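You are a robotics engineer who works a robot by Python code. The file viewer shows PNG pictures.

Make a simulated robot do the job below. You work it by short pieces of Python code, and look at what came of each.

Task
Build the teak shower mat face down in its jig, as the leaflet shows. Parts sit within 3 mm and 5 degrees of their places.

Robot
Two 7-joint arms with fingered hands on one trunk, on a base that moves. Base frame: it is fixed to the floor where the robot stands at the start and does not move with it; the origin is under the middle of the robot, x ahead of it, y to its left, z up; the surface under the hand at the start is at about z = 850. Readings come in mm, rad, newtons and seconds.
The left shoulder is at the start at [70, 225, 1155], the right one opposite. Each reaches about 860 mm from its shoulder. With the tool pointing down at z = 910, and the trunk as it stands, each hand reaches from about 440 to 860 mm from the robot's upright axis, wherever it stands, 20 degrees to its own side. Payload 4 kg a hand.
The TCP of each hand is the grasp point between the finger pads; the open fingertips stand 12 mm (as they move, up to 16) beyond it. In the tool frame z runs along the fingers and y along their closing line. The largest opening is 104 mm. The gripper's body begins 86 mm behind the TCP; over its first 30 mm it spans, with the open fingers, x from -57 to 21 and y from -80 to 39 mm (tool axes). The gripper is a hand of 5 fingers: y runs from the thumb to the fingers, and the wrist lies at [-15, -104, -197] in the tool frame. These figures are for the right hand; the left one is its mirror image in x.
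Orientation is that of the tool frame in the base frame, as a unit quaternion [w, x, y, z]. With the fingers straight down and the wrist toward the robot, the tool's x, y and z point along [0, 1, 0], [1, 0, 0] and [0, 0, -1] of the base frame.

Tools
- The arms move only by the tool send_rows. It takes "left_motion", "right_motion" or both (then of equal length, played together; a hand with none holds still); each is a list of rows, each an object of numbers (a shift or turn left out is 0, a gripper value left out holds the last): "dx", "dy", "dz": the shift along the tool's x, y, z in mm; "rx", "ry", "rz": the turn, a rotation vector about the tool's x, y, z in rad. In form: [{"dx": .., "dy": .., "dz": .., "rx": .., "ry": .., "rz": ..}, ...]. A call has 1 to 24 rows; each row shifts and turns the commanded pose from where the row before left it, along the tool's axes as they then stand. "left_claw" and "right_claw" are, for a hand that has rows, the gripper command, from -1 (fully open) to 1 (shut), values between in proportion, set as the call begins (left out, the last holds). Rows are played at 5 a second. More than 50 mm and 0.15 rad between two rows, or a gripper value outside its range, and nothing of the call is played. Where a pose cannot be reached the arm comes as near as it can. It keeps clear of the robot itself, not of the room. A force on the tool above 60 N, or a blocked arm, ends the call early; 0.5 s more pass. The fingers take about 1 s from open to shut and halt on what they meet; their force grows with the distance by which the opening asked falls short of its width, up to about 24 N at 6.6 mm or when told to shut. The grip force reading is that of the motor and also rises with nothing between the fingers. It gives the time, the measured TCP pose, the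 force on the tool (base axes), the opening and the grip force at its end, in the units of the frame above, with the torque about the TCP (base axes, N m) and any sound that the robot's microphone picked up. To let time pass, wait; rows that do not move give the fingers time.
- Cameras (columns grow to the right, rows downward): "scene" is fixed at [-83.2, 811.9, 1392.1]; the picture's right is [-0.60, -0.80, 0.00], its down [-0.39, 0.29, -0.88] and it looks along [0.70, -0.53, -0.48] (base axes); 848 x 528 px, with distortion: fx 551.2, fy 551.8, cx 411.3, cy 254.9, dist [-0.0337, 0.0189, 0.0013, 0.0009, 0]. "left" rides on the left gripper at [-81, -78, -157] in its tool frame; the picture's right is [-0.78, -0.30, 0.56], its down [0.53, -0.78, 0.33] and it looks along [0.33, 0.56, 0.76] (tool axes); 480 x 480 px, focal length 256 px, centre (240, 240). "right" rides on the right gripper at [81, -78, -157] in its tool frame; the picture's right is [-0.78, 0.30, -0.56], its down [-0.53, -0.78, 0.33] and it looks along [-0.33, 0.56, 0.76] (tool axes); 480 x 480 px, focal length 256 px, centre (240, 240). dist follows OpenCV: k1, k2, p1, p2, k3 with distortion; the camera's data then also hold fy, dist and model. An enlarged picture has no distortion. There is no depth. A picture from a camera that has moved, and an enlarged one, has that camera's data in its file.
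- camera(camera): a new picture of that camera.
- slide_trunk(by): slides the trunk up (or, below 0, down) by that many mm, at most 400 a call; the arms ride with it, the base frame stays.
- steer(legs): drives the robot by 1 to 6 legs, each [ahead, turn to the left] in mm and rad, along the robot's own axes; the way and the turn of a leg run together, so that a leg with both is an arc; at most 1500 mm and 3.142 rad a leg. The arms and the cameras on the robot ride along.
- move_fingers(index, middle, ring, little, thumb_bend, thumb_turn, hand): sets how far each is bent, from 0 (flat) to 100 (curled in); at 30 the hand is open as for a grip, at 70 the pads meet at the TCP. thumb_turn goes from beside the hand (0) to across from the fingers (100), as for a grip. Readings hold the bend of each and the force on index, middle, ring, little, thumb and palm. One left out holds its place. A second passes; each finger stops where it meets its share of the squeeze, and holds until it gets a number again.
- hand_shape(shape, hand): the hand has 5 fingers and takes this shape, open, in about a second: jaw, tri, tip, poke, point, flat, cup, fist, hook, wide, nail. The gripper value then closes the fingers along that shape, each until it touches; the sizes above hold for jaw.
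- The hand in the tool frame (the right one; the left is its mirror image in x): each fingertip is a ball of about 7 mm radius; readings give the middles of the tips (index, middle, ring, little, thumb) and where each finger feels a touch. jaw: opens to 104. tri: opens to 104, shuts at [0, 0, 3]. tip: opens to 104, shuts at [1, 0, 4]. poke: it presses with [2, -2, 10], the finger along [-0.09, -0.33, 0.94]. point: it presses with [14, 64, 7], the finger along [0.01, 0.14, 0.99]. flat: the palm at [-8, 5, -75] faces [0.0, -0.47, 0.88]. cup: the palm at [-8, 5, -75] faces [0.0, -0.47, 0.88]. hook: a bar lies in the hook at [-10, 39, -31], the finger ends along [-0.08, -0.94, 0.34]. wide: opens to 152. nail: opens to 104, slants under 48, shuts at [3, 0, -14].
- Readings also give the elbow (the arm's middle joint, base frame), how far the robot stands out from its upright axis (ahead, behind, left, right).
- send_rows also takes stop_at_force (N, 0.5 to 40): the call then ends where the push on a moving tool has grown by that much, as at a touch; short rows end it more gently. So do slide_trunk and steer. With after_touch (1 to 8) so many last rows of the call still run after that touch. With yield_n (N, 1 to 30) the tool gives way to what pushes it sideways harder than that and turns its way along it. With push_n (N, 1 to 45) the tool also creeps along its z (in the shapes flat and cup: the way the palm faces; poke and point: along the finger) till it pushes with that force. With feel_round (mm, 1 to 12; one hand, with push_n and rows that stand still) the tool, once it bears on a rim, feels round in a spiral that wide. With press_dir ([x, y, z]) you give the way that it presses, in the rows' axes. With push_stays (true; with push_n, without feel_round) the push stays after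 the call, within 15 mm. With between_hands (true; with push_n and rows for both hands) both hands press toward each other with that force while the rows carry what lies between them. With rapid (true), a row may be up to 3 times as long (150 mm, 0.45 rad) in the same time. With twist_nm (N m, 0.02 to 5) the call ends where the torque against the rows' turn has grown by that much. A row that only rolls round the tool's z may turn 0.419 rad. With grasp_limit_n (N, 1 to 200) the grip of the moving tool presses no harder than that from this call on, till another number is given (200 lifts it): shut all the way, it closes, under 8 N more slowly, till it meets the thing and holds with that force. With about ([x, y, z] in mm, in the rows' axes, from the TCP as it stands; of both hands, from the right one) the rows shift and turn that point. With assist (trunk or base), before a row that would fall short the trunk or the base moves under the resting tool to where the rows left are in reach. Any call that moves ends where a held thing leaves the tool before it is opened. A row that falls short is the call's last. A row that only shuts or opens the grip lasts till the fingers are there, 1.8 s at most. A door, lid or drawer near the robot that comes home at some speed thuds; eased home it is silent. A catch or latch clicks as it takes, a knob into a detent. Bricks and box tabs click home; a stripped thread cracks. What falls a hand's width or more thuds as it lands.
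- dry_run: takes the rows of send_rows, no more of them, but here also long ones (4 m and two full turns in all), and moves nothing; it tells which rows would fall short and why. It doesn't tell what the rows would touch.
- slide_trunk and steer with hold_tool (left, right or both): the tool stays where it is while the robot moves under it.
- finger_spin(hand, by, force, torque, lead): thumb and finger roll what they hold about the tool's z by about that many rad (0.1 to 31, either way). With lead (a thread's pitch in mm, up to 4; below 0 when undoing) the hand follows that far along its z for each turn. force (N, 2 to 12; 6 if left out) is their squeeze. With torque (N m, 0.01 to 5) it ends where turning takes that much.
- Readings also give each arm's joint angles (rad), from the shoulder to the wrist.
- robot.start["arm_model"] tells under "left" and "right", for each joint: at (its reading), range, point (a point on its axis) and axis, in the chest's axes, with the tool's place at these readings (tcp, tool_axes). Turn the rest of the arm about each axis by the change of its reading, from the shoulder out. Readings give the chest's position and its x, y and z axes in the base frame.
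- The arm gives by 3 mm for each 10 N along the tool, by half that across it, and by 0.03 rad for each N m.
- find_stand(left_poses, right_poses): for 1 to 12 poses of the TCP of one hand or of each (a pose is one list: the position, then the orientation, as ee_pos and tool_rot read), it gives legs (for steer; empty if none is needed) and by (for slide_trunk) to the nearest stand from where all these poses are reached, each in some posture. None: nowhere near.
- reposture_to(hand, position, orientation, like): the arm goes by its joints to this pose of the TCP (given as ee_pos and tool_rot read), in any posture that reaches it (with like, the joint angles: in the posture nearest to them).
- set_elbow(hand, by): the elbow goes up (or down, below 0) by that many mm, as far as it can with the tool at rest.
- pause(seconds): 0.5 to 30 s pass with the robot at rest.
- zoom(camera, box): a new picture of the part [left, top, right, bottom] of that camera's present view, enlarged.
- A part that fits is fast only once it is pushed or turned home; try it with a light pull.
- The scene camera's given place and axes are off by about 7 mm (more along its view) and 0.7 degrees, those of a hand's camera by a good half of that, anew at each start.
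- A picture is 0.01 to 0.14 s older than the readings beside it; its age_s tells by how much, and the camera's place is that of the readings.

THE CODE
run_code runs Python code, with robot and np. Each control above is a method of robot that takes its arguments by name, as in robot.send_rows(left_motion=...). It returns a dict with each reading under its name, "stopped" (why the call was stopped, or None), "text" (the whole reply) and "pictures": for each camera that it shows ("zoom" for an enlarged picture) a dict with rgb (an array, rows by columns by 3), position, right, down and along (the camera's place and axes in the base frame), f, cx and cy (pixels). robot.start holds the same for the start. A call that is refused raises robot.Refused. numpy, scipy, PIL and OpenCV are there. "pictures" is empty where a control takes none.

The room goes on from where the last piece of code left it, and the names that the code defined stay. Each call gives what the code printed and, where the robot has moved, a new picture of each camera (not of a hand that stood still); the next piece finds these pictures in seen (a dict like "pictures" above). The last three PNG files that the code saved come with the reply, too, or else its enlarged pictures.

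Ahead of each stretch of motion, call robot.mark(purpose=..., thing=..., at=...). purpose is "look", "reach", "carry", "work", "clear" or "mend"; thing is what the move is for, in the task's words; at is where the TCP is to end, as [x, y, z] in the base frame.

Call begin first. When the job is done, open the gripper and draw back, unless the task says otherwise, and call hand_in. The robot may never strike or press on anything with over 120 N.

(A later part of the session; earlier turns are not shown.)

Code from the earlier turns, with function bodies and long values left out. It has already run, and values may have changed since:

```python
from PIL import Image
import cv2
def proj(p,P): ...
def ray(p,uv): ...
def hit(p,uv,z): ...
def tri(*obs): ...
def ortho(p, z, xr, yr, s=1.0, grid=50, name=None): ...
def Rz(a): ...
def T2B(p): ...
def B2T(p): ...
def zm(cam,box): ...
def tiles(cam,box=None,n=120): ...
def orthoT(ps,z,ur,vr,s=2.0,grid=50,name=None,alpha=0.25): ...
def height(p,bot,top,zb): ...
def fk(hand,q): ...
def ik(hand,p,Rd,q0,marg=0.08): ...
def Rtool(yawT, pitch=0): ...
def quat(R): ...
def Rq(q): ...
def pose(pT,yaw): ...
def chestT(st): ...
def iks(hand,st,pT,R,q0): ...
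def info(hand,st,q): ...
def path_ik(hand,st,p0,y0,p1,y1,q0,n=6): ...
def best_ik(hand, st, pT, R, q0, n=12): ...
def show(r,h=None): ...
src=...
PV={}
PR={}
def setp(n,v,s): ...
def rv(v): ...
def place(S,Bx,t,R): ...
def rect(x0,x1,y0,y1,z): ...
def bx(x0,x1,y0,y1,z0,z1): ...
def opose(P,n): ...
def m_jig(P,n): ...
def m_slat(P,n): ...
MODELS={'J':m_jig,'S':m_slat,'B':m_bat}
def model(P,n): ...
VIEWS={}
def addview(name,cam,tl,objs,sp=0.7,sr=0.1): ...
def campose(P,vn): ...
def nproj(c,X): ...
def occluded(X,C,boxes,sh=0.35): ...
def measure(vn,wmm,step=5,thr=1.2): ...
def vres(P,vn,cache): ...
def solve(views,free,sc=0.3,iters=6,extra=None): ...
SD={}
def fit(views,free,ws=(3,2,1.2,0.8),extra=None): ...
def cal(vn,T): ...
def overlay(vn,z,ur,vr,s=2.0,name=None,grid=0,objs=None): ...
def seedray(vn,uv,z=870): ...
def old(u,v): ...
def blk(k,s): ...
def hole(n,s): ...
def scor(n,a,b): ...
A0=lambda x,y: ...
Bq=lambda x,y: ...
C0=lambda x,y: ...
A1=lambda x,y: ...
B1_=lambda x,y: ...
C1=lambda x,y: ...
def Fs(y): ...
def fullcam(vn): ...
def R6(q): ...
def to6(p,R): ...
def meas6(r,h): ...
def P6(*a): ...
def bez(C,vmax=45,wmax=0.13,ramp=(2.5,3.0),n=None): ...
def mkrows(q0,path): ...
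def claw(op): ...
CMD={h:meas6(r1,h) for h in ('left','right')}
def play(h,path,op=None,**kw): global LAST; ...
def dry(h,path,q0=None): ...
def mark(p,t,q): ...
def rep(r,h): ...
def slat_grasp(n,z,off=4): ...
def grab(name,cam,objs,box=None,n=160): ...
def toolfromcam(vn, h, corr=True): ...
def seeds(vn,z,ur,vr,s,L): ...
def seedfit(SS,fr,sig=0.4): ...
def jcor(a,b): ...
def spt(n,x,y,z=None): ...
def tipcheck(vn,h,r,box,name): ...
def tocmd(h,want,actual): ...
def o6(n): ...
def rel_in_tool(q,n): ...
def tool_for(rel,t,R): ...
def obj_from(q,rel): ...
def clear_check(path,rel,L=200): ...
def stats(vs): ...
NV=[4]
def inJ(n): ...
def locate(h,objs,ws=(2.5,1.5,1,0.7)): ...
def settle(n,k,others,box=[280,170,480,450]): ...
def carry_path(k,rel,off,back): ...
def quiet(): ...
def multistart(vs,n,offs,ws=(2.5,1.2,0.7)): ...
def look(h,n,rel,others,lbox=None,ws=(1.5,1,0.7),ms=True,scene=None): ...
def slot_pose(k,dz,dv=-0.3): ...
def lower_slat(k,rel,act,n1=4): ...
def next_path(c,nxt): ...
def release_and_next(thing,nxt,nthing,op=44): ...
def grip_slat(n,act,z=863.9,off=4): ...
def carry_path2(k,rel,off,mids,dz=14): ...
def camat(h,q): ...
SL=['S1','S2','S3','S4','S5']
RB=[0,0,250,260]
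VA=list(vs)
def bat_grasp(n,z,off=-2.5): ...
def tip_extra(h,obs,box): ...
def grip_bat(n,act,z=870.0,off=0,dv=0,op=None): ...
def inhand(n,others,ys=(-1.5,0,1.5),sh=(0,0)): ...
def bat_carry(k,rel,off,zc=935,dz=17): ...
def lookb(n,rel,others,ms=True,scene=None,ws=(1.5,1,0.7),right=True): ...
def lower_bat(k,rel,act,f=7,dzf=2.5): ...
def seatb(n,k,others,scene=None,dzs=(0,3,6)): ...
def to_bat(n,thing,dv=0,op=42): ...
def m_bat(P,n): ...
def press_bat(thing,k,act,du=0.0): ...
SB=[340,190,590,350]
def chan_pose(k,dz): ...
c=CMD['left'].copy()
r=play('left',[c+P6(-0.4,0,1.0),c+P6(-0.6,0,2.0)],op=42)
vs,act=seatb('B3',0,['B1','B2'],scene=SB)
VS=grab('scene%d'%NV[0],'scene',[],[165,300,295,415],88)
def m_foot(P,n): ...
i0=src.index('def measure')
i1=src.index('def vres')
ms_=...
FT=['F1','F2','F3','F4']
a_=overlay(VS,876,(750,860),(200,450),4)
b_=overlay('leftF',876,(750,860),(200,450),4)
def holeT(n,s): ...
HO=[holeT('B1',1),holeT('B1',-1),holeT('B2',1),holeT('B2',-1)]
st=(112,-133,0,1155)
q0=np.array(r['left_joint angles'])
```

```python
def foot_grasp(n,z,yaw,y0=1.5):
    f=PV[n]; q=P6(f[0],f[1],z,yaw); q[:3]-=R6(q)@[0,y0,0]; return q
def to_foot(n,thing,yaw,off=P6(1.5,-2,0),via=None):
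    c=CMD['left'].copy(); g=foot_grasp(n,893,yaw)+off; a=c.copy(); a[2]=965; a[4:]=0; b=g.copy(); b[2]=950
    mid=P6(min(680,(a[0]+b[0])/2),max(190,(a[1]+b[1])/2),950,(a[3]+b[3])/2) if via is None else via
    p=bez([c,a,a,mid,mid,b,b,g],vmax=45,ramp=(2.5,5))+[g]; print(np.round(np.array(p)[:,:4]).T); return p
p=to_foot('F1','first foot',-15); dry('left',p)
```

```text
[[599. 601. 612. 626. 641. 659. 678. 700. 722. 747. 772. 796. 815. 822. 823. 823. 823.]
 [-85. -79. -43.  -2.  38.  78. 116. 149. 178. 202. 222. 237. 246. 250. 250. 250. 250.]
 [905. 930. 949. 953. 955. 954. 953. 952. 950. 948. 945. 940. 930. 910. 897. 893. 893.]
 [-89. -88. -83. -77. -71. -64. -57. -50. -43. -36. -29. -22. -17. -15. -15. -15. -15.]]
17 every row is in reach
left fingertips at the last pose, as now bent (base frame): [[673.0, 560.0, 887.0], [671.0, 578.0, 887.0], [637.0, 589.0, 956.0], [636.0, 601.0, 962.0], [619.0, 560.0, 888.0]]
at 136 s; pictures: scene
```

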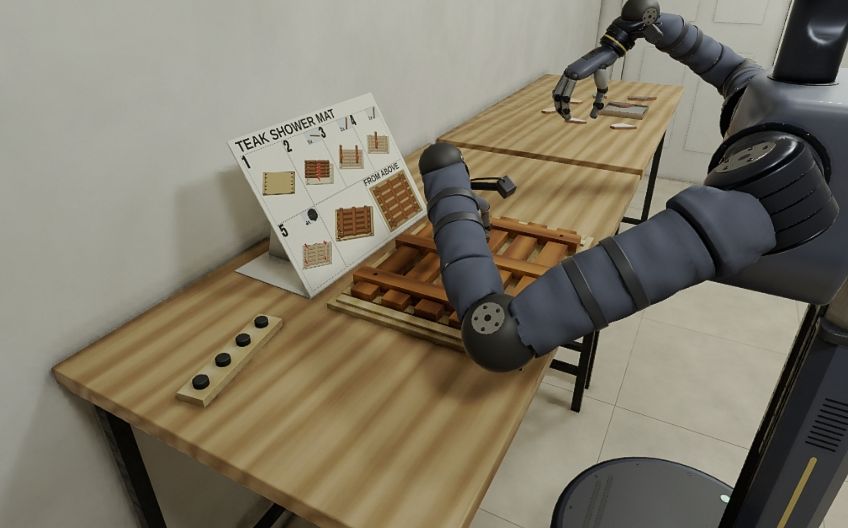

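```python
mark('reach','first foot',foot_grasp('F1',876,-15))
c=CMD['left'].copy(); CMD_=c.copy()
CMD['left']=c+P6(0,0,10); p=to_foot('F1','first foot',-15); CMD['left']=CMD_
r=play('left',[c+P6(0,0,3),c+P6(0,0,10)]+p); rep(r,'left')
```

```text
[[599. 602. 614. 627. 643. 660. 680. 701. 724. 748. 773. 796. 815. 822. 823. 823. 823.]
 [-85. -77. -38.   2.  42.  81. 119. 151. 180. 203. 223. 237. 246. 250. 250. 250. 250.]
 [915. 938. 951. 955. 955. 955. 953. 952. 950. 948. 945. 940. 929. 910. 897. 893. 893.]
 [-89. -88. -83. -77. -70. -64. -57. -50. -43. -36. -28. -22. -17. -15. -15. -15. -15.]]
left cmd [823.02 249.89 893.   -15.     0.     0.  ] 
   meas [821.74 252.03 891.6  -14.86  -0.07   0.09] F [-0.02 -0.54  0.4 ] M [-0.03  0.01 -0.01] 
   open 41.4 ff [0.0, 0.1, 0.0, 0.0, 0.1, 0.1] tips [[-9.3, 27.8, 4.5], [9.0, 28.2, 4.0], [25.9, -7.3, -55.8], [36.1, -7.9, -61.8], [0.1, -28.9, 3.1]] t 140.0 None
    left joints allow a turn about the tool's z of: [0.524, -1.92]
at 140 s; pictures: scene, left
```

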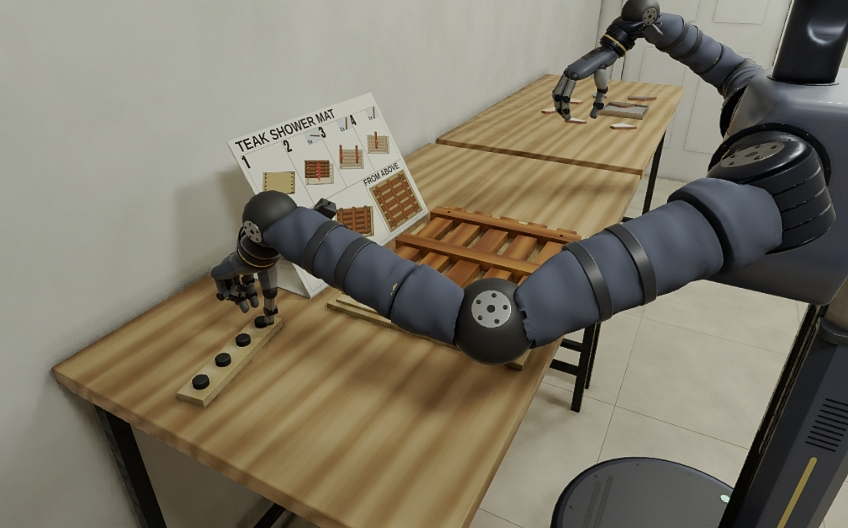

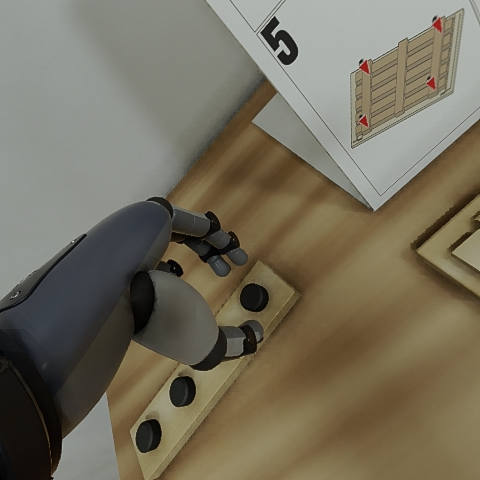

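```python
MAT=['J','B1','B2','B3']+SL
def locf(feet):
    NV[0]+=1; v=grab('left%d'%NV[0],'left',MAT+feet); PR['v_'+v][1][:]=[1.5]*3+[0.15]*3
    print(fit([v],['v_'+v],ws=(3,2,1,0.7))); stats([v]); act=toolfromcam(v,'left'); print('tool',act,'cmd',CMD['left']); return v,act
v,act=locf(FT)
overlay(v,876,(700,900),(60,420),3,name='b.png'); tipcheck(v,'left',r,[160,200,320,360],'a.png')
```

```text
(213, 0.119)
  left46 [ 0.88 -1.08  1.59  0.02 -0.07 -0.07] {'J': (11, 0.12), 'F1': (70, 0.17), 'F2': (5, 0.63), 'F3': (60, 0.08), 'F4': (67, 0.09)}
tool [822.54 250.78 892.18 -14.91   0.04   0.06] cmd [823.02 249.89 893.   -15.     0.     0.  ]
at 140 s; pictures: b.png, a.png
```

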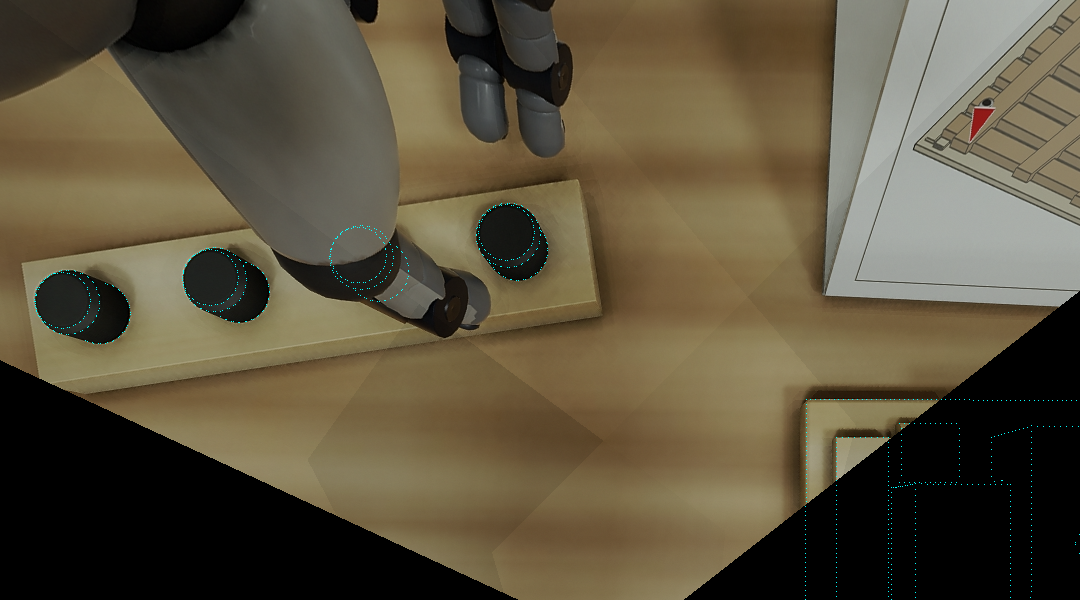

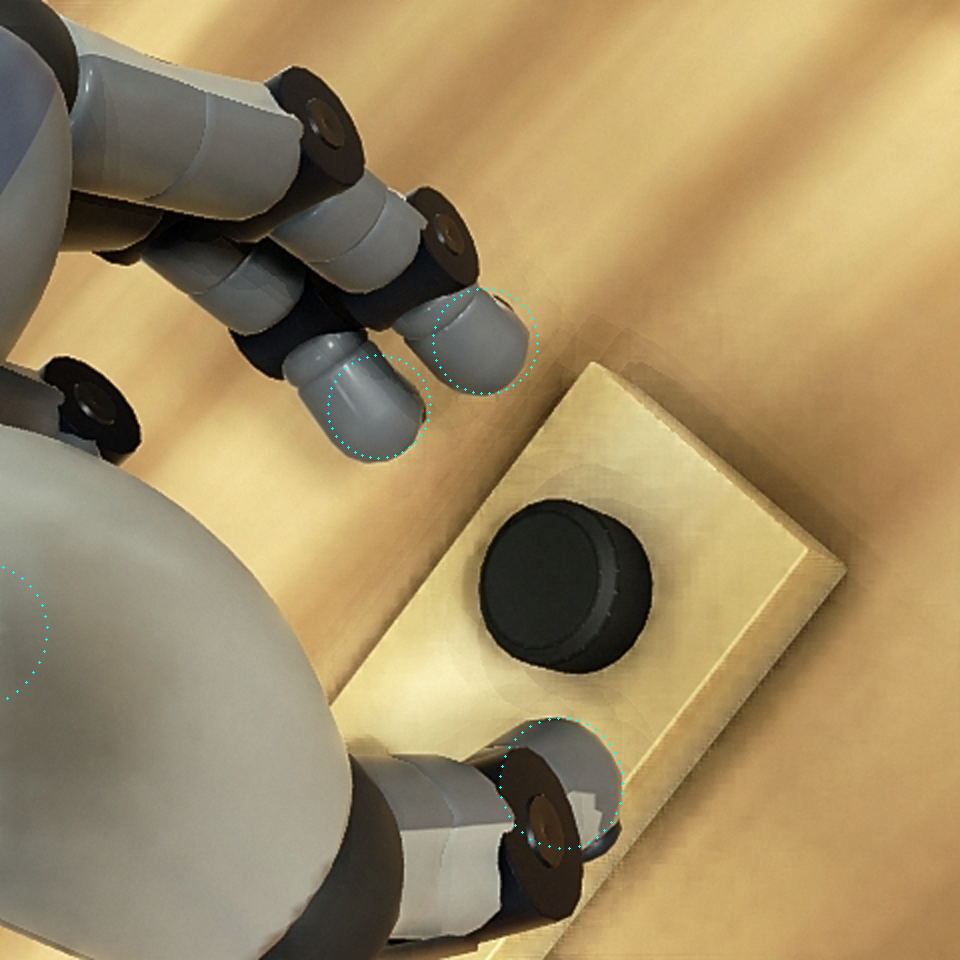

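```python
def down_foot(n,yaw,act,z=875.3):
    g=tocmd('left',foot_grasp(n,z,yaw),act); g[:3]-=R6(g)@[0.4,0,0]; c=CMD['left'].copy(); m=g.copy(); m[2]=c[2]-3; g1=g+P6(0,0,4)
    r=play('left',bez([c,m,g1],n=3,ramp=(1,1))+bez([g1,g],n=3,ramp=(0.5,0.5)),op=28,stop_at_force=3); rep(r,'left')
    if r['stopped']: CMD['left'][2]=meas6(r,'left')[2]+(c[2]-act[2])+0.6
    return r
r=down_foot('F1',-15,act)
```

```text
left cmd [821.89 250.61 876.12 -15.09  -0.04  -0.06] 
   meas [819.77 252.03 875.9  -14.86  -0.07   0.09] F [ 0.25 -0.66  2.  ] M [-0.03 -0.07  0.02] 
   open 29.3 ff [2.1, 0.0, 0.0, 0.0, 0.0, 0.1] tips [[-8.4, 21.7, 4.0], [9.5, 21.7, 4.1], [24.4, -7.1, -55.1], [36.1, -7.9, -61.8], [0.2, -22.3, 3.1]] t 141.6 None
    left joints allow a turn about the tool's z of: [0.524, -1.92]
at 142 s; pictures: scene, left
```

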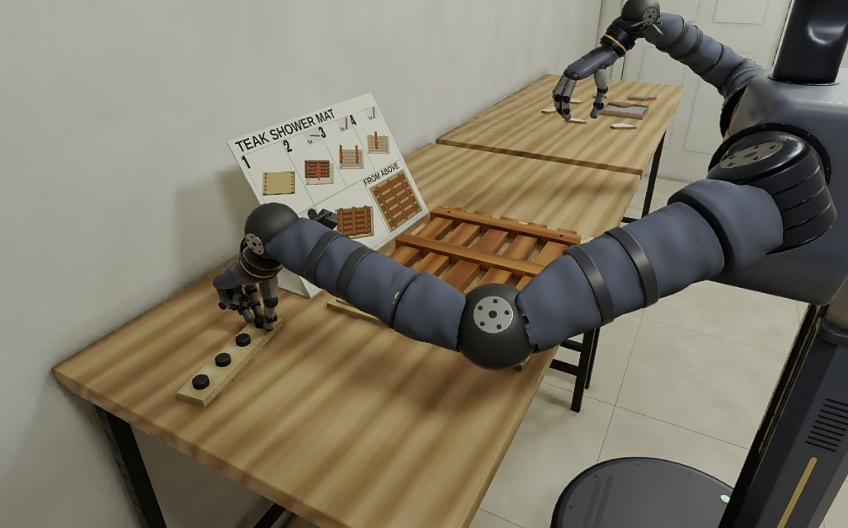

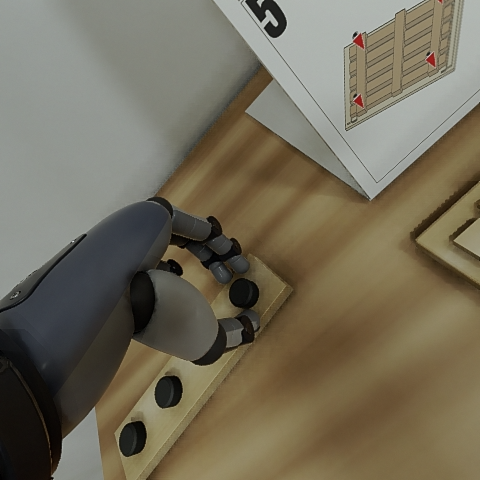

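```python
c=CMD['left'].copy()
r=play('left',[c+P6(0,0,0.4)]*2,op=0,grasp_limit_n=10); rep(r,'left')
v,act=locf(FT); print(rel_in_tool(act,'F1')[0])
tipcheck(v,'left',r,[180,230,300,350],'a.png'); Image.fromarray(zm('scene',[232,298,292,340])['rgb']).save('c.png')
```

```text
left cmd [821.89 250.61 876.52 -15.09  -0.04  -0.06] 
   meas [819.23 253.04 876.   -14.86   0.09   0.07] F [0.99 0.98 3.5 ] M [-0.02 -0.06 -0.01] 
   open 14.5 ff [8.2, 3.0, 0.1, 0.0, 7.8, 0.0] tips [[-9.3, 14.4, 4.1], [9.2, 13.1, 3.8], [24.9, -7.1, -58.0], [36.0, -8.1, -65.0], [-0.1, -15.8, 3.0]] t 142.9 None
    left joints allow a turn about the tool's z of: [0.524, -1.92]
(213, 0.12)
  left47 [ 0.86 -1.82  2.06 -0.05 -0.07  0.16] {'J': (7, 0.03), 'F1': (68, 0.21), 'F2': (12, 0.23), 'F3': (60, 0.08), 'F4': (66, 0.08)}
tool [821.44 251.79 878.05 -14.74  -0.07  -0.14] cmd [821.89 250.61 876.52 -15.09  -0.04  -0.06]
[ 0.12  1.51 13.55]
at 143 s; pictures: scene, left, a.png, c.png
```

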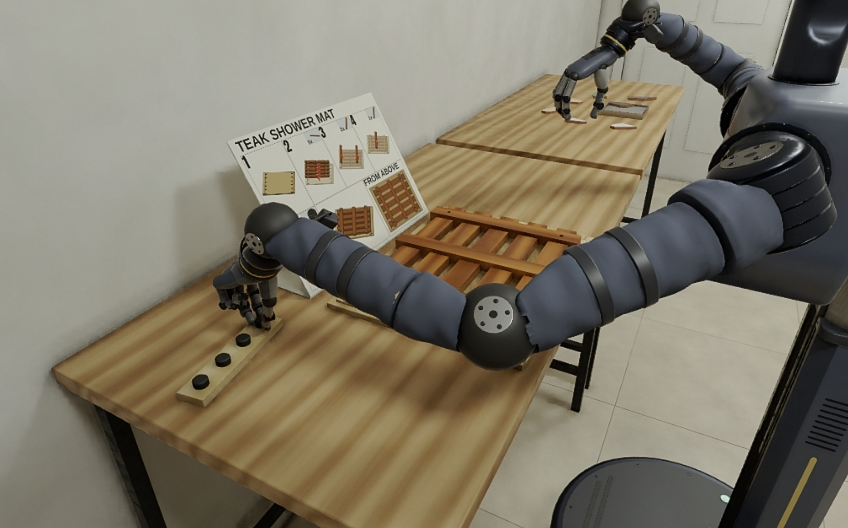

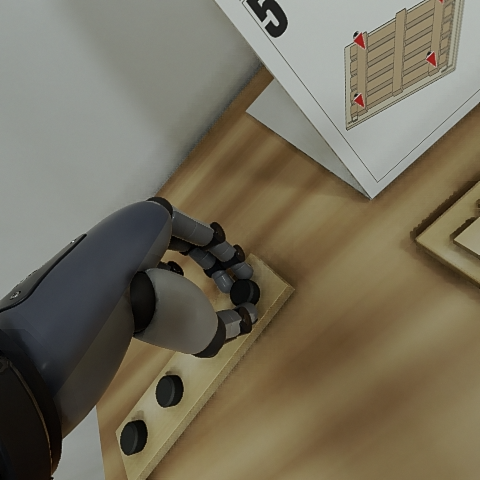

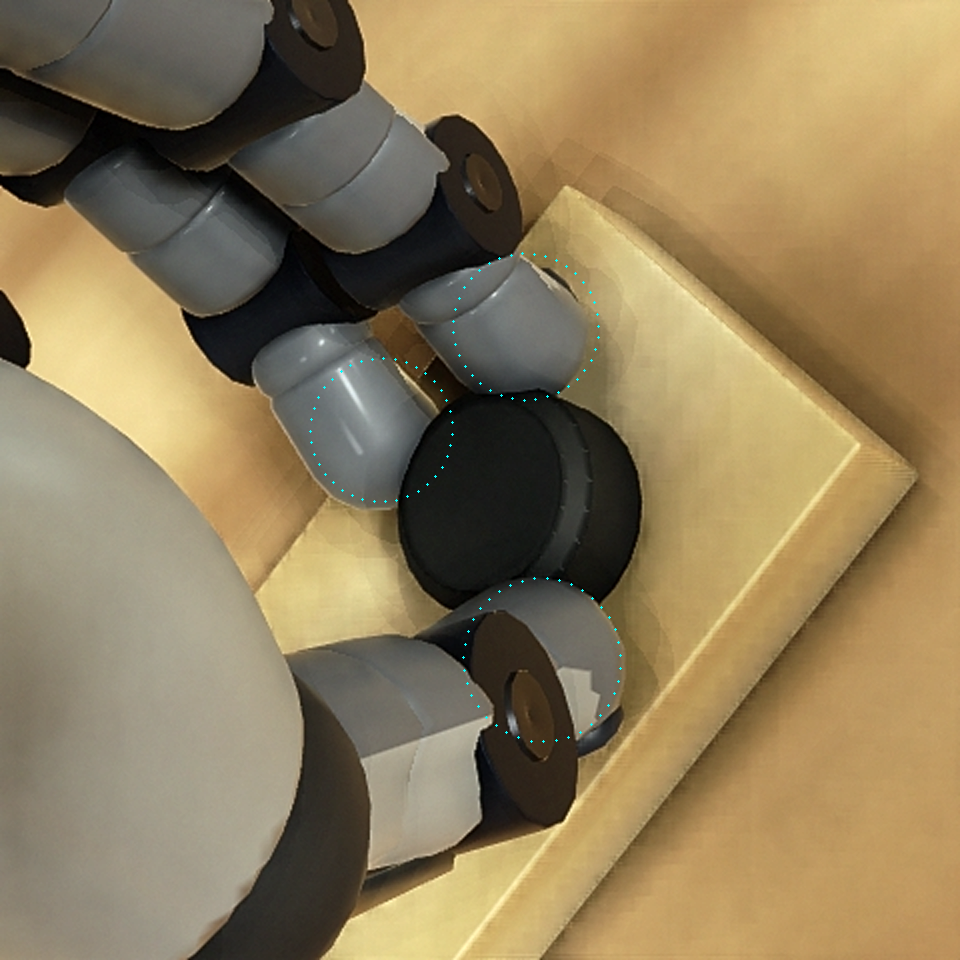

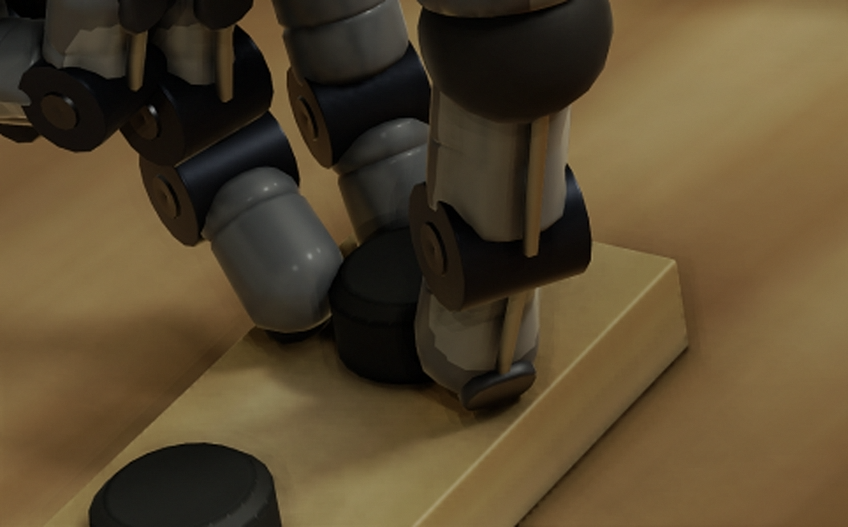

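```python
mark('carry','first foot',HO[0]+[0,0,16])
c=CMD['left'].copy()
r=play('left',[c+P6(0,0,z) for z in (3,7,13,20,26)]); rep(r,'left')
Image.fromarray(zm('scene',[228,285,298,340])['rgb']).save('c.png'); tipcheck(v,'left',r,[180,230,300,350],'a.png')
```

```text
left cmd [821.89 250.61 902.52 -15.09  -0.04  -0.06] 
   meas [817.77 252.71 901.2  -14.86   0.01   0.16] F [ 0.28 -0.35 -0.6 ] M [-0.01 -0.03  0.03] 
   open 13.5 ff [5.8, 3.5, 0.0, 0.1, 9.4, 0.1] tips [[-9.2, 14.0, 3.7], [8.5, 13.1, 2.7], [25.0, -4.9, -65.1], [36.3, -5.6, -69.8], [-0.1, -15.8, 3.0]] t 144.3 None
    left joints allow a turn about the tool's z of: [0.524, -1.92]
at 144 s; pictures: scene, left, c.png, a.png
```

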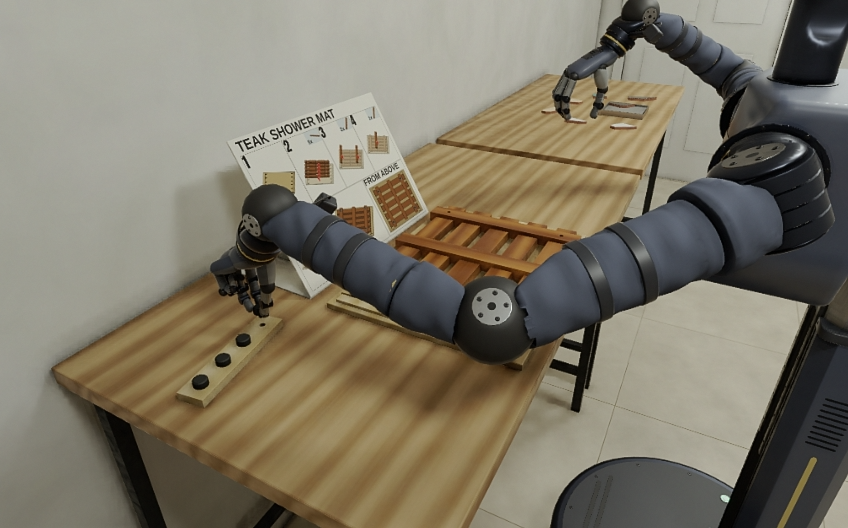

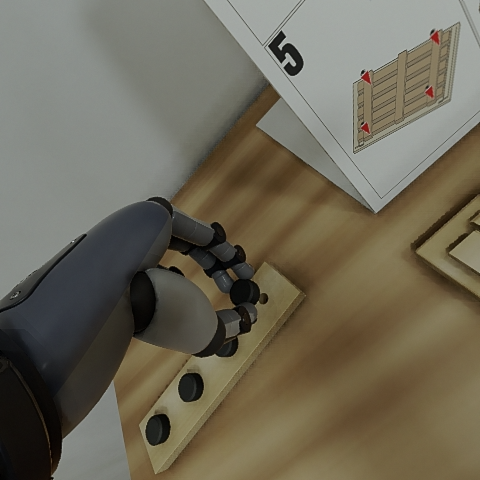

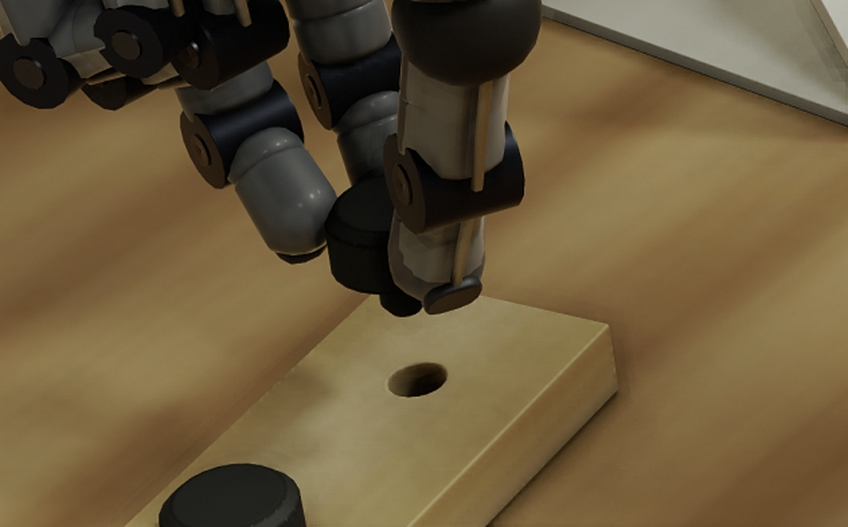

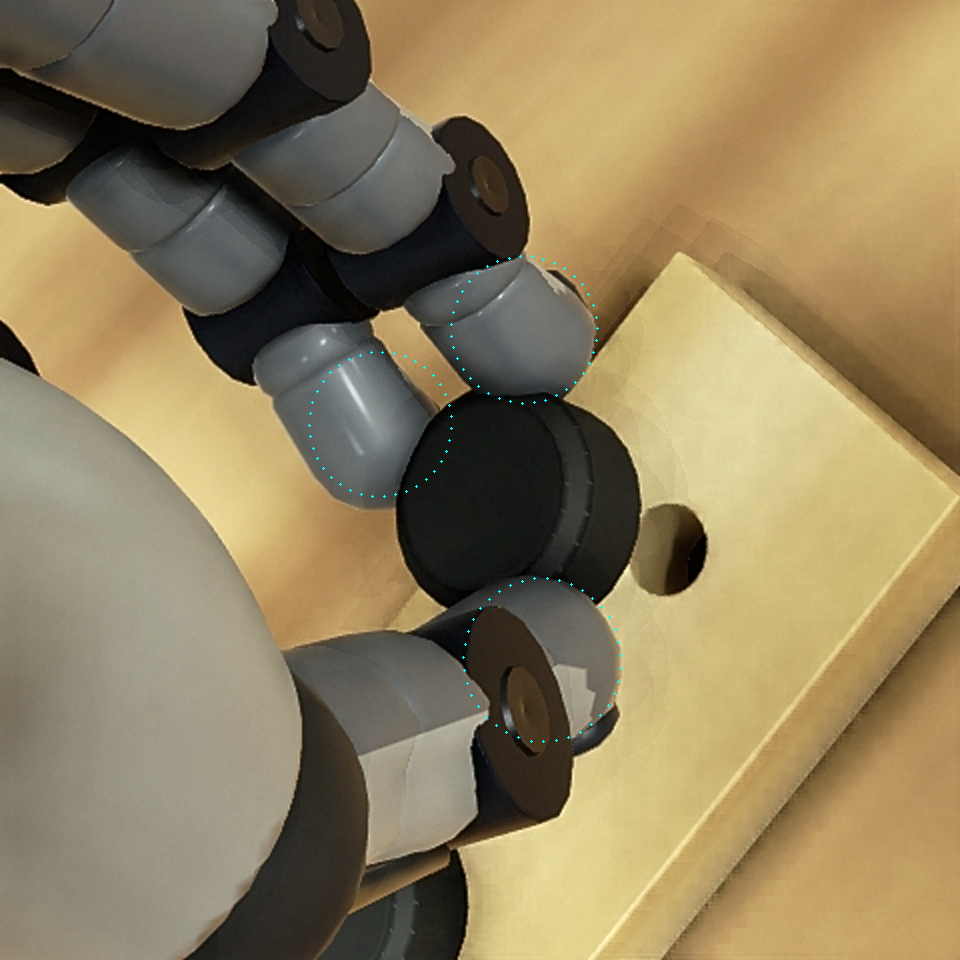

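```python
relF=(np.array([0.2,1.4,13.0]),None)
def foot_tool(hp,dz,yaw,p=None):
    q=P6(0,0,0,yaw); q[:3]=np.array(hp)+[0,0,dz]-R6(q)@(relF[0] if p is None else p); return q
def carry_foot(hp,yaw,off,via):
    c=CMD['left'].copy(); g=foot_tool(hp,15,yaw)+off; a=c.copy(); a[2]=960; a[4:]=0; b=g.copy(); b[2]=965
    p=bez([c,a]+via+[b,b,g],vmax=42,wmax=0.12,ramp=(3,5))+[g]; print(np.round(np.array(p)[:,:4]).T); return p
p=carry_foot(HO[0],-45,P6(2,-1.5,0),[P6(690,240,960,-25),P6(700,0,960,-40)]); dry('left',p)
r=play('left',p); rep(r,'left')
```

```text
[[ 821.  811.  787.  764.  748.  736.  728.  722.  718.  715.  714.  714.  715.  717.  718.  719.  719.  719.  719.]
 [ 251.  247.  230.  199.  163.  124.   85.   45.    6.  -34.  -75. -115. -155. -191. -218. -231. -232. -232. -232.]
 [ 909.  926.  941.  950.  954.  957.  958.  959.  960.  960.  960.  960.  958.  955.  948.  934.  922.  918.  918.]
 [ -15.  -16.  -19.  -22.  -25.  -28.  -31.  -33.  -35.  -37.  -39.  -41.  -43.  -44.  -45.  -45.  -45.  -45.  -45.]]
19 every row is in reach
left fingertips at the last pose, as now bent (base frame): [[758.0, 68.0, 914.0], [764.0, 86.0, 915.0], [753.0, 108.0, 983.0], [756.0, 119.0, 988.0], [733.0, 88.0, 915.0]]
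left cmd [ 719.33 -232.37  918.45  -45.      0.      0.  ] 
   meas [ 716.78 -230.69  919.4   -44.72   -0.04   -0.25] F [-0.05 -0.85 -0.1 ] M [-0.04  0.01  0.  ] 
   open 13.0 ff [5.9, 3.3, 0.0, 0.0, 9.0, 0.0] tips [[-9.2, 14.0, 3.7], [9.7, 11.6, 3.8], [25.6, -4.7, -65.8], [36.6, -5.6, -71.4], [-1.0, -16.2, 2.4]] t 148.4 None
    left joints allow a turn about the tool's z of: [1.222, -1.571]
at 148 s; pictures: scene, left
```

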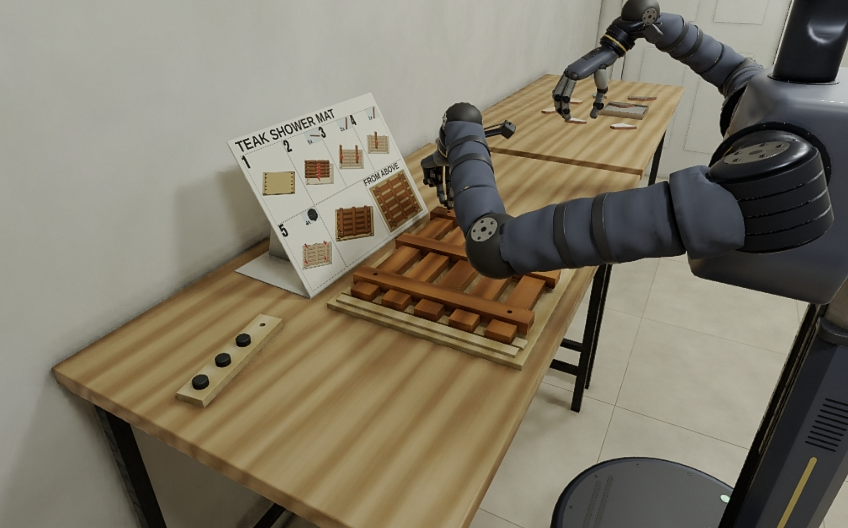

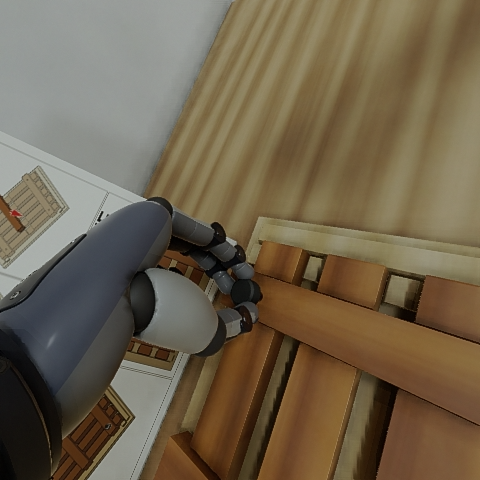

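```python
def boxat(vn_cam,X,half):
    cam,c=vn_cam; uv=nproj(c,np.array(X,float))
    if cam=='scene':
        p=uv*551.2+[411.3,254.9]; w=half*848/528; W,H=848,528
    else: p=uv*255.7+240; w=half; W=H=480
    x0=np.clip(p[0]-w,0,W-2*w); y0=np.clip(p[1]-half,0,H-2*half)
    return [x0,y0,x0+2*w,y0+2*half] if (0<p[0]<W and 0<p[1]<H) else None
def crop_overlay(vn,X,objs,mm=28,size=480,extra=None):
    V=VIEWS[vn]; c=campose(PV,vn); X=np.array(X,float); x=nproj(c,X); dep=(X-c[0])@c[1][:,2]; best=None
    for T in V['tl']:
        H,W=T['rgb'].shape[:2]; uv=x*T['f']+[T['cx'],T['cy']]; m=min(uv[0],W-uv[0],uv[1],H-uv[1])
        if m>0 and (best is None or m+T['f']>best[0]): best=(m+T['f'],T)
    if best is None: return np.zeros((size,size,3),np.uint8)
    T=best[1]; h=mm/dep; g=np.linspace(-h,h,size); gx,gy=np.meshgrid(x[0]+g,x[1]+g)
    im=cv2.remap(T['rgb'],(gx*T['f']+T['cx']-0.5).astype(np.float32),(gy*T['f']+T['cy']-0.5).astype(np.float32),cv2.INTER_CUBIC)
    im=(255*(im/255.)**0.7).astype(np.uint8)
    mods={n:model(PV,n) for n in objs}; boxes=[b for n in mods for b in mods[n][1]]
    for n,(S,_) in mods.items():
        P=S.mean(1)[np.linalg.norm(S[:,1]-S[:,0],axis=1)<1]; P=P[~occluded(P,c[0],boxes)]
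        for q in (nproj(c,P)-x+h)/(2*h)*(size-1): cv2.circle(im,(int(round(q[0])),int(round(q[1]))),1,(0,255,255) if n[0]=='F' else (0,255,0),-1)
    if extra is not None:
        for q in (nproj(c,np.array(extra))-x+h)/(2*h)*(size-1): cv2.circle(im,(int(round(q[0])),int(round(q[1]))),1,(255,0,255),-1)
    return im
def pegpts(n,L=10):
    t,R=o6(n); return [t+R@[rr*np.cos(a),rr*np.sin(a),-z] for rr,z in ((4,L-1.5),(2.8,L)) for a in np.linspace(0,2*np.pi,20,endpoint=False)]
RCAM=campose(PV,vs[1]) if VIEWS[vs[1]]['cam']=='right' else None
def lookf(n,hp,bat,p=None,tilt=2.0,use=('left','right','scene'),guess=None):
    NV[0]+=1; k=NV[0]; nn=n+'_%d'%k; vs=[]
    tl=tiles('left'); addview('left%d'%k,'left',tl+[zm('left',[205,255,285,335])],MAT); vs.append('left%d'%k); PR['v_'+vs[0]][1][:]=[1.5]*3+[0.15]*3
    X=np.array(hp)+[0,0,12]
    b=boxat(('right',RCAM),X,40)
    if 'right' in use and b: addview('right%d'%k,'right',tiles('right',RB,130)+[zm('right',b)],MAT); vs.append('right%d'%k)
    fr=['v_'+v for v in vs]; fit(vs,fr,ws=(3,2,1,0.7))
    if 'scene' in use: addview('scene%d'%k,'scene',[zm('scene',boxat(('scene',campose(PV,'scene0')),X,40))],MAT); vs.append('scene%d'%k)
    act=toolfromcam(vs[0],'left'); t=act[:3]+R6(act)@(relF[0] if p is None else p) if guess is None else np.array(guess,float)
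    setp(nn,[t[0],t[1],t[2]-PV['zt'][0],0,0,0],[1.5,1.5,1.5,0,tilt,tilt]); pred=PV[nn].copy()
    for v in vs: VIEWS[v]['objs'].append(nn)
    print(fit(vs,fr+[nn],ws=(1.5,1,0.6))); 
    for v in vs: print(' ',v,PV.get('v_'+v),{a:(len(x),round(float(np.median(np.abs(x))),2)) for a,x in vres(PV,v,{}).items() if a in (nn,bat)})
    act=toolfromcam(vs[0],'left'); t,R=o6(nn); tip=t+R@[0,0,-10]
    print('pred',pred,'fit',PV[nn],SD[nn],'\nbase-hole',t-hp,'tip-hole',tip-hp,'\ntool',act,'cmd',CMD['left'],'rel',rel_in_tool(act,nn)[0])
    Image.fromarray(np.hstack([crop_overlay(v,X,[nn,bat],extra=pegpts(nn)) for v in vs])).save('a.png')
    return nn,vs,act
nn,vf,act=lookf('F1',HO[0],'B1')
```

```text
(1513, 0.101)
  left48 [-0.26 -0.65  1.07 -0.05 -0.    0.01] {'B1': (35, 0.07), 'F1_48': (58, 0.16)}
  right48 [ 0.15  1.21  0.03  0.   -0.03 -0.07] {'B1': (110, 0.06), 'F1_48': (59, 0.11)}
  scene48 None {'B1': (33, 0.17), 'F1_48': (38, 0.27)}
pred [ 718.91 -231.03   54.77    0.      0.      0.  ] fit [ 717.34 -231.15   55.33    0.      0.04    1.19] [0.21 0.18 0.17 0.   0.93 0.78] 
base-hole [-1.12  0.57 15.83] tip-hole [-1.32  0.58  5.83] 
tool [ 717.73 -230.16  918.71  -44.72    0.02   -0.23] cmd [ 719.33 -232.37  918.45  -45.      0.      0.  ] rel [-0.98  0.38 12.43]
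at 148 s; pictures: a.png
```

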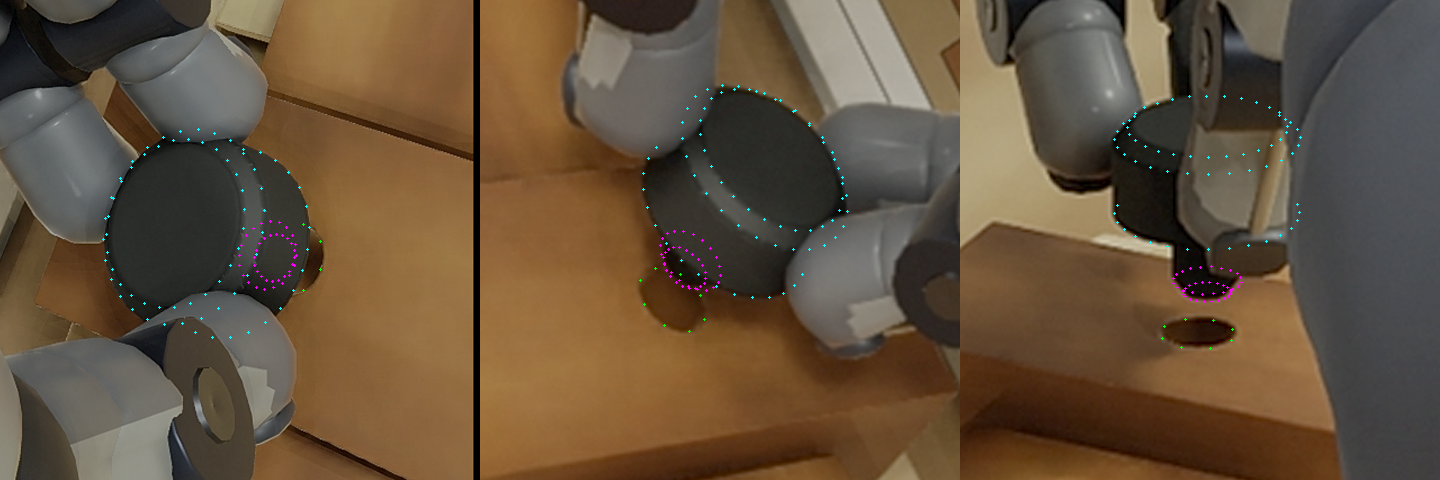

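```python
def insert_foot(nn,hp,f=5):
    t,R=o6(nn); d=hp-(t+R@[0,0,-6]); h=t[2]-hp[2]; c=CMD['left'].copy()
    a=c+P6(d[0],d[1],11.5-h); b=c+P6(d[0],d[1],-1.0-h)
    r=play('left',[c+P6(d[0]*0.7,d[1]*0.7,(11.5-h)*0.4),a]+bez([a,b],n=6,ramp=(0.5,0.5)),stop_at_force=f); rep(r,'left')
    if r['stopped']: CMD['left'][2]=meas6(r,'left')[2]+0.3
    return r
r=insert_foot(nn,HO[0])
nn,vf,act=lookf('F1',HO[0],'B1',p=[-0.98,0.38,12.43])
```

```text
left cmd [ 720.57 -232.95  901.62  -45.      0.      0.  ] 
   meas [ 718.32 -231.16  902.2   -44.72   -0.01   -0.41] F [0.8  0.08 1.2 ] M [-0.04  0.01  0.  ] 
   open 13.2 ff [7.4, 4.9, 0.0, 0.0, 10.0, 0.0] tips [[-8.9, 14.1, 3.8], [9.7, 11.6, 3.8], [25.6, -4.7, -65.8], [36.6, -5.6, -71.4], [-1.0, -16.2, 2.4]] t 150.3 None
    left joints allow a turn about the tool's z of: [1.222, -1.396]
(1467, 0.096)
  left49 [-0.61  0.36  0.18  0.03  0.02  0.01] {'B1': (31, 0.06), 'F1_49': (58, 0.13)}
  right49 [ 0.21  1.15  0.01  0.01 -0.03 -0.07] {'B1': (108, 0.06), 'F1_49': (56, 0.07)}
  scene49 None {'B1': (20, 0.14), 'F1_49': (32, 0.17)}
pred [ 717.61 -232.26   39.52    0.      0.      0.  ] fit [ 717.74 -231.64   39.79    0.     -0.23    0.46] [0.24 0.19 0.19 0.   0.94 0.85] 
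base-hole [-0.72  0.08  0.29] tip-hole [-0.8   0.04 -9.71] 
tool [ 717.97 -231.25  902.88  -44.71    0.03   -0.34] cmd [ 720.57 -232.95  901.62  -45.      0.      0.  ] rel [-0.44  0.04 12.14]
at 150 s; pictures: scene, left, a.png
```

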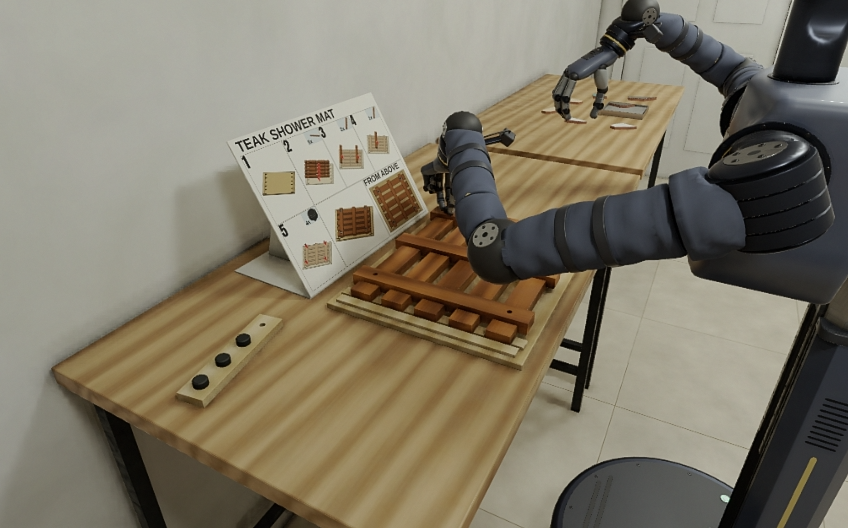

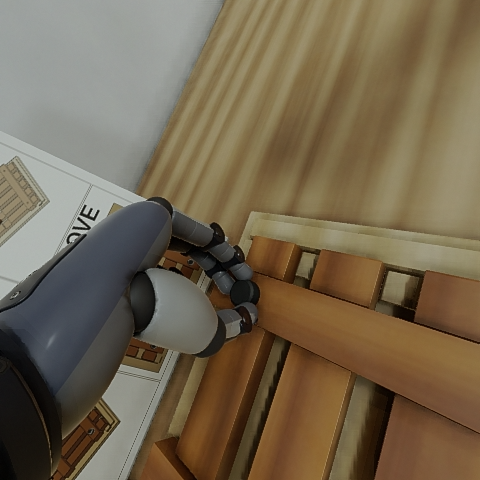

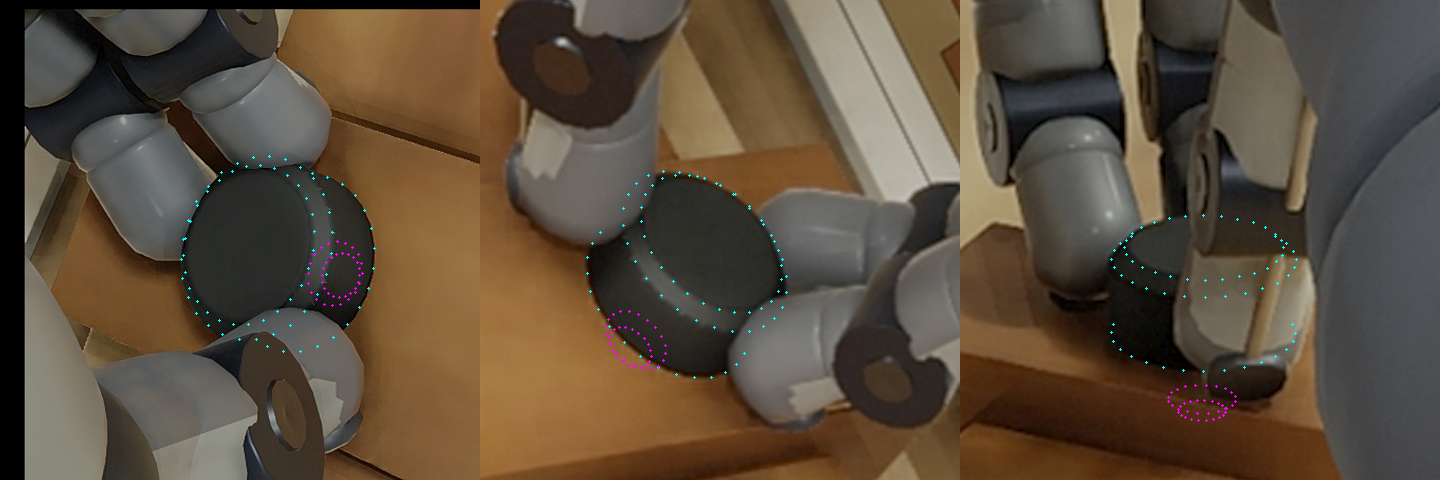

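```python
def release_foot(thing):
    c=CMD['left'].copy(); mark('clear',thing,c+P6(0,0,30))
    r=play('left',[c+P6(0,0,0.3),c+P6(0,0,0.8)],op=28); rep(r,'left'); return r
def go_foot(n,thing,yaw,via=None):
    mark('reach',thing,foot_grasp(n,876,yaw)); c=CMD['left'].copy()
    CMD['left']=c+P6(0,0,12); p=to_foot(n,thing,yaw,off=P6(1.5,-1.5,0),via=via); CMD['left']=c
    r=play('left',[c+P6(0,0,4),c+P6(0,0,12)]+p); rep(r,'left'); return r
r=release_foot('first foot')
r=go_foot('F2','second foot',-10,via=P6(680,170,950,-25))
```

```text
left cmd [ 720.57 -232.95  902.42  -45.      0.      0.  ] 
   meas [ 718.37 -231.29  902.7   -44.72   -0.04   -0.25] F [ 0.31 -0.03 -0.9 ] M [ 0.   -0.02  0.01] 
   open 28.0 ff [0.0, 0.0, 0.0, 0.0, 0.0, 0.0] tips [[-8.1, 21.0, 3.8], [8.8, 21.0, 3.9], [24.8, -6.4, -56.6], [36.1, -7.6, -62.4], [-0.4, -22.3, 2.9]] t 152.0 None
    left joints allow a turn about the tool's z of: [1.222, -1.396]
[[ 721.  719.  716.  713.  710.  709.  709.  711.  716.  723.  733.  748.  768.  790.  808.  815.  815.  815.  815.]
 [-233. -219. -177. -134.  -92.  -49.   -6.   37.   80.  122.  163.  203.  241.  272.  293.  299.  300.  300.  300.]
 [ 923.  943.  952.  955.  955.  956.  955.  954.  953.  952.  951.  949.  946.  940.  929.  910.  897.  893.  893.]
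 [ -45.  -44.  -42.  -40.  -38.  -35.  -33.  -31.  -28.  -25.  -22.  -19.  -16.  -13.  -11.  -10.  -10.  -10.  -10.]]
left cmd [815.43 299.77 893.   -10.     0.     0.  ] 
   meas [811.39 302.12 891.3  -10.04  -0.39   0.13] F [-0.59  0.15 -0.4 ] M [-0.01  0.   -0.01] 
   open 27.6 ff [0.1, 0.0, 0.1, 0.1, 0.1, 0.0] tips [[-8.1, 21.0, 3.8], [8.8, 21.0, 3.9], [25.0, -7.8, -55.3], [36.1, -7.6, -62.4], [-0.4, -22.3, 2.9]] t 156.6 None
    left joints allow a turn about the tool's z of: [0.524, -1.745]
at 157 s; pictures: scene, left
```

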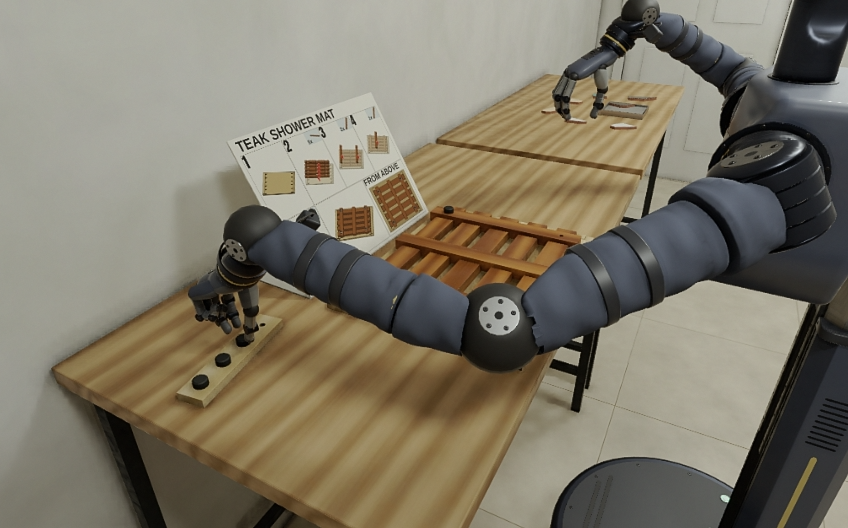

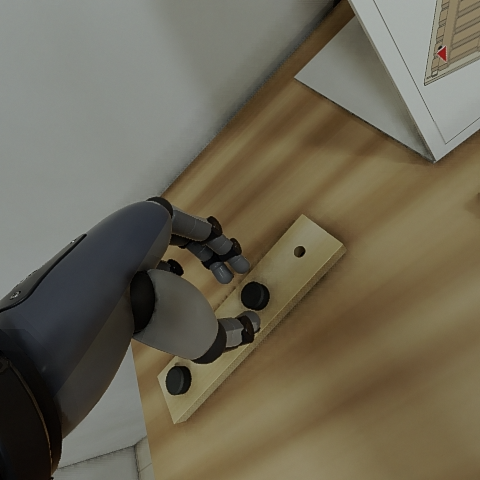

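```python
def check_foot(n,hp,bat):
    NV[0]+=1; k=NV[0]; X=np.array(hp)+[0,0,6]; vs=[]
    b=boxat(('right',RCAM),X,40)
    if b: addview('right%d'%k,'right',tiles('right',RB,130)+[zm('right',b)],MAT); vs.append('right%d'%k); fit(vs,['v_'+vs[0]],ws=(2,1,0.7))
    addview('scene%d'%k,'scene',[zm('scene',boxat(('scene',campose(PV,'scene0')),X,40))],MAT); vs.append('scene%d'%k)
    setp(n,[hp[0],hp[1],hp[2]-PV['zt'][0],0,0,0],[1.5,1.5,1.5,0,2,2])
    for v in vs: VIEWS[v]['objs'].append(n)
    fit(vs,[n],ws=(1.5,1,0.6)); t,R=o6(n); print(n,'base-hole',t-hp,'tilt',PV[n][4:],SD[n],[len(VIEWS[v]['M'].get(n,[])) for v in vs])
    return np.hstack([crop_overlay(v,X,[n]) for v in vs])
Image.fromarray(check_foot('F1',HO[0],'B1')).save('a.png')
v,act=locf(FT[1:]); overlay(v,876,(740,880),(200,450),3,name='b.png');
```

```text
F1 base-hole [-0.5   0.09  0.2 ] tilt [0.03 0.21] [0.17 0.16 0.11 0.   0.72 0.75] [66, 61]
(135, 0.205)
  left51 [ 2.47 -1.19  1.23 -0.09 -0.11  0.1 ] {'F2': (69, 0.32), 'F3': (7, 0.24), 'F4': (59, 0.1)}
tool [814.07 302.08 891.99 -10.08  -0.45  -0.06] cmd [815.43 299.77 893.   -10.     0.     0.  ]
at 157 s; pictures: a.png, b.png
```

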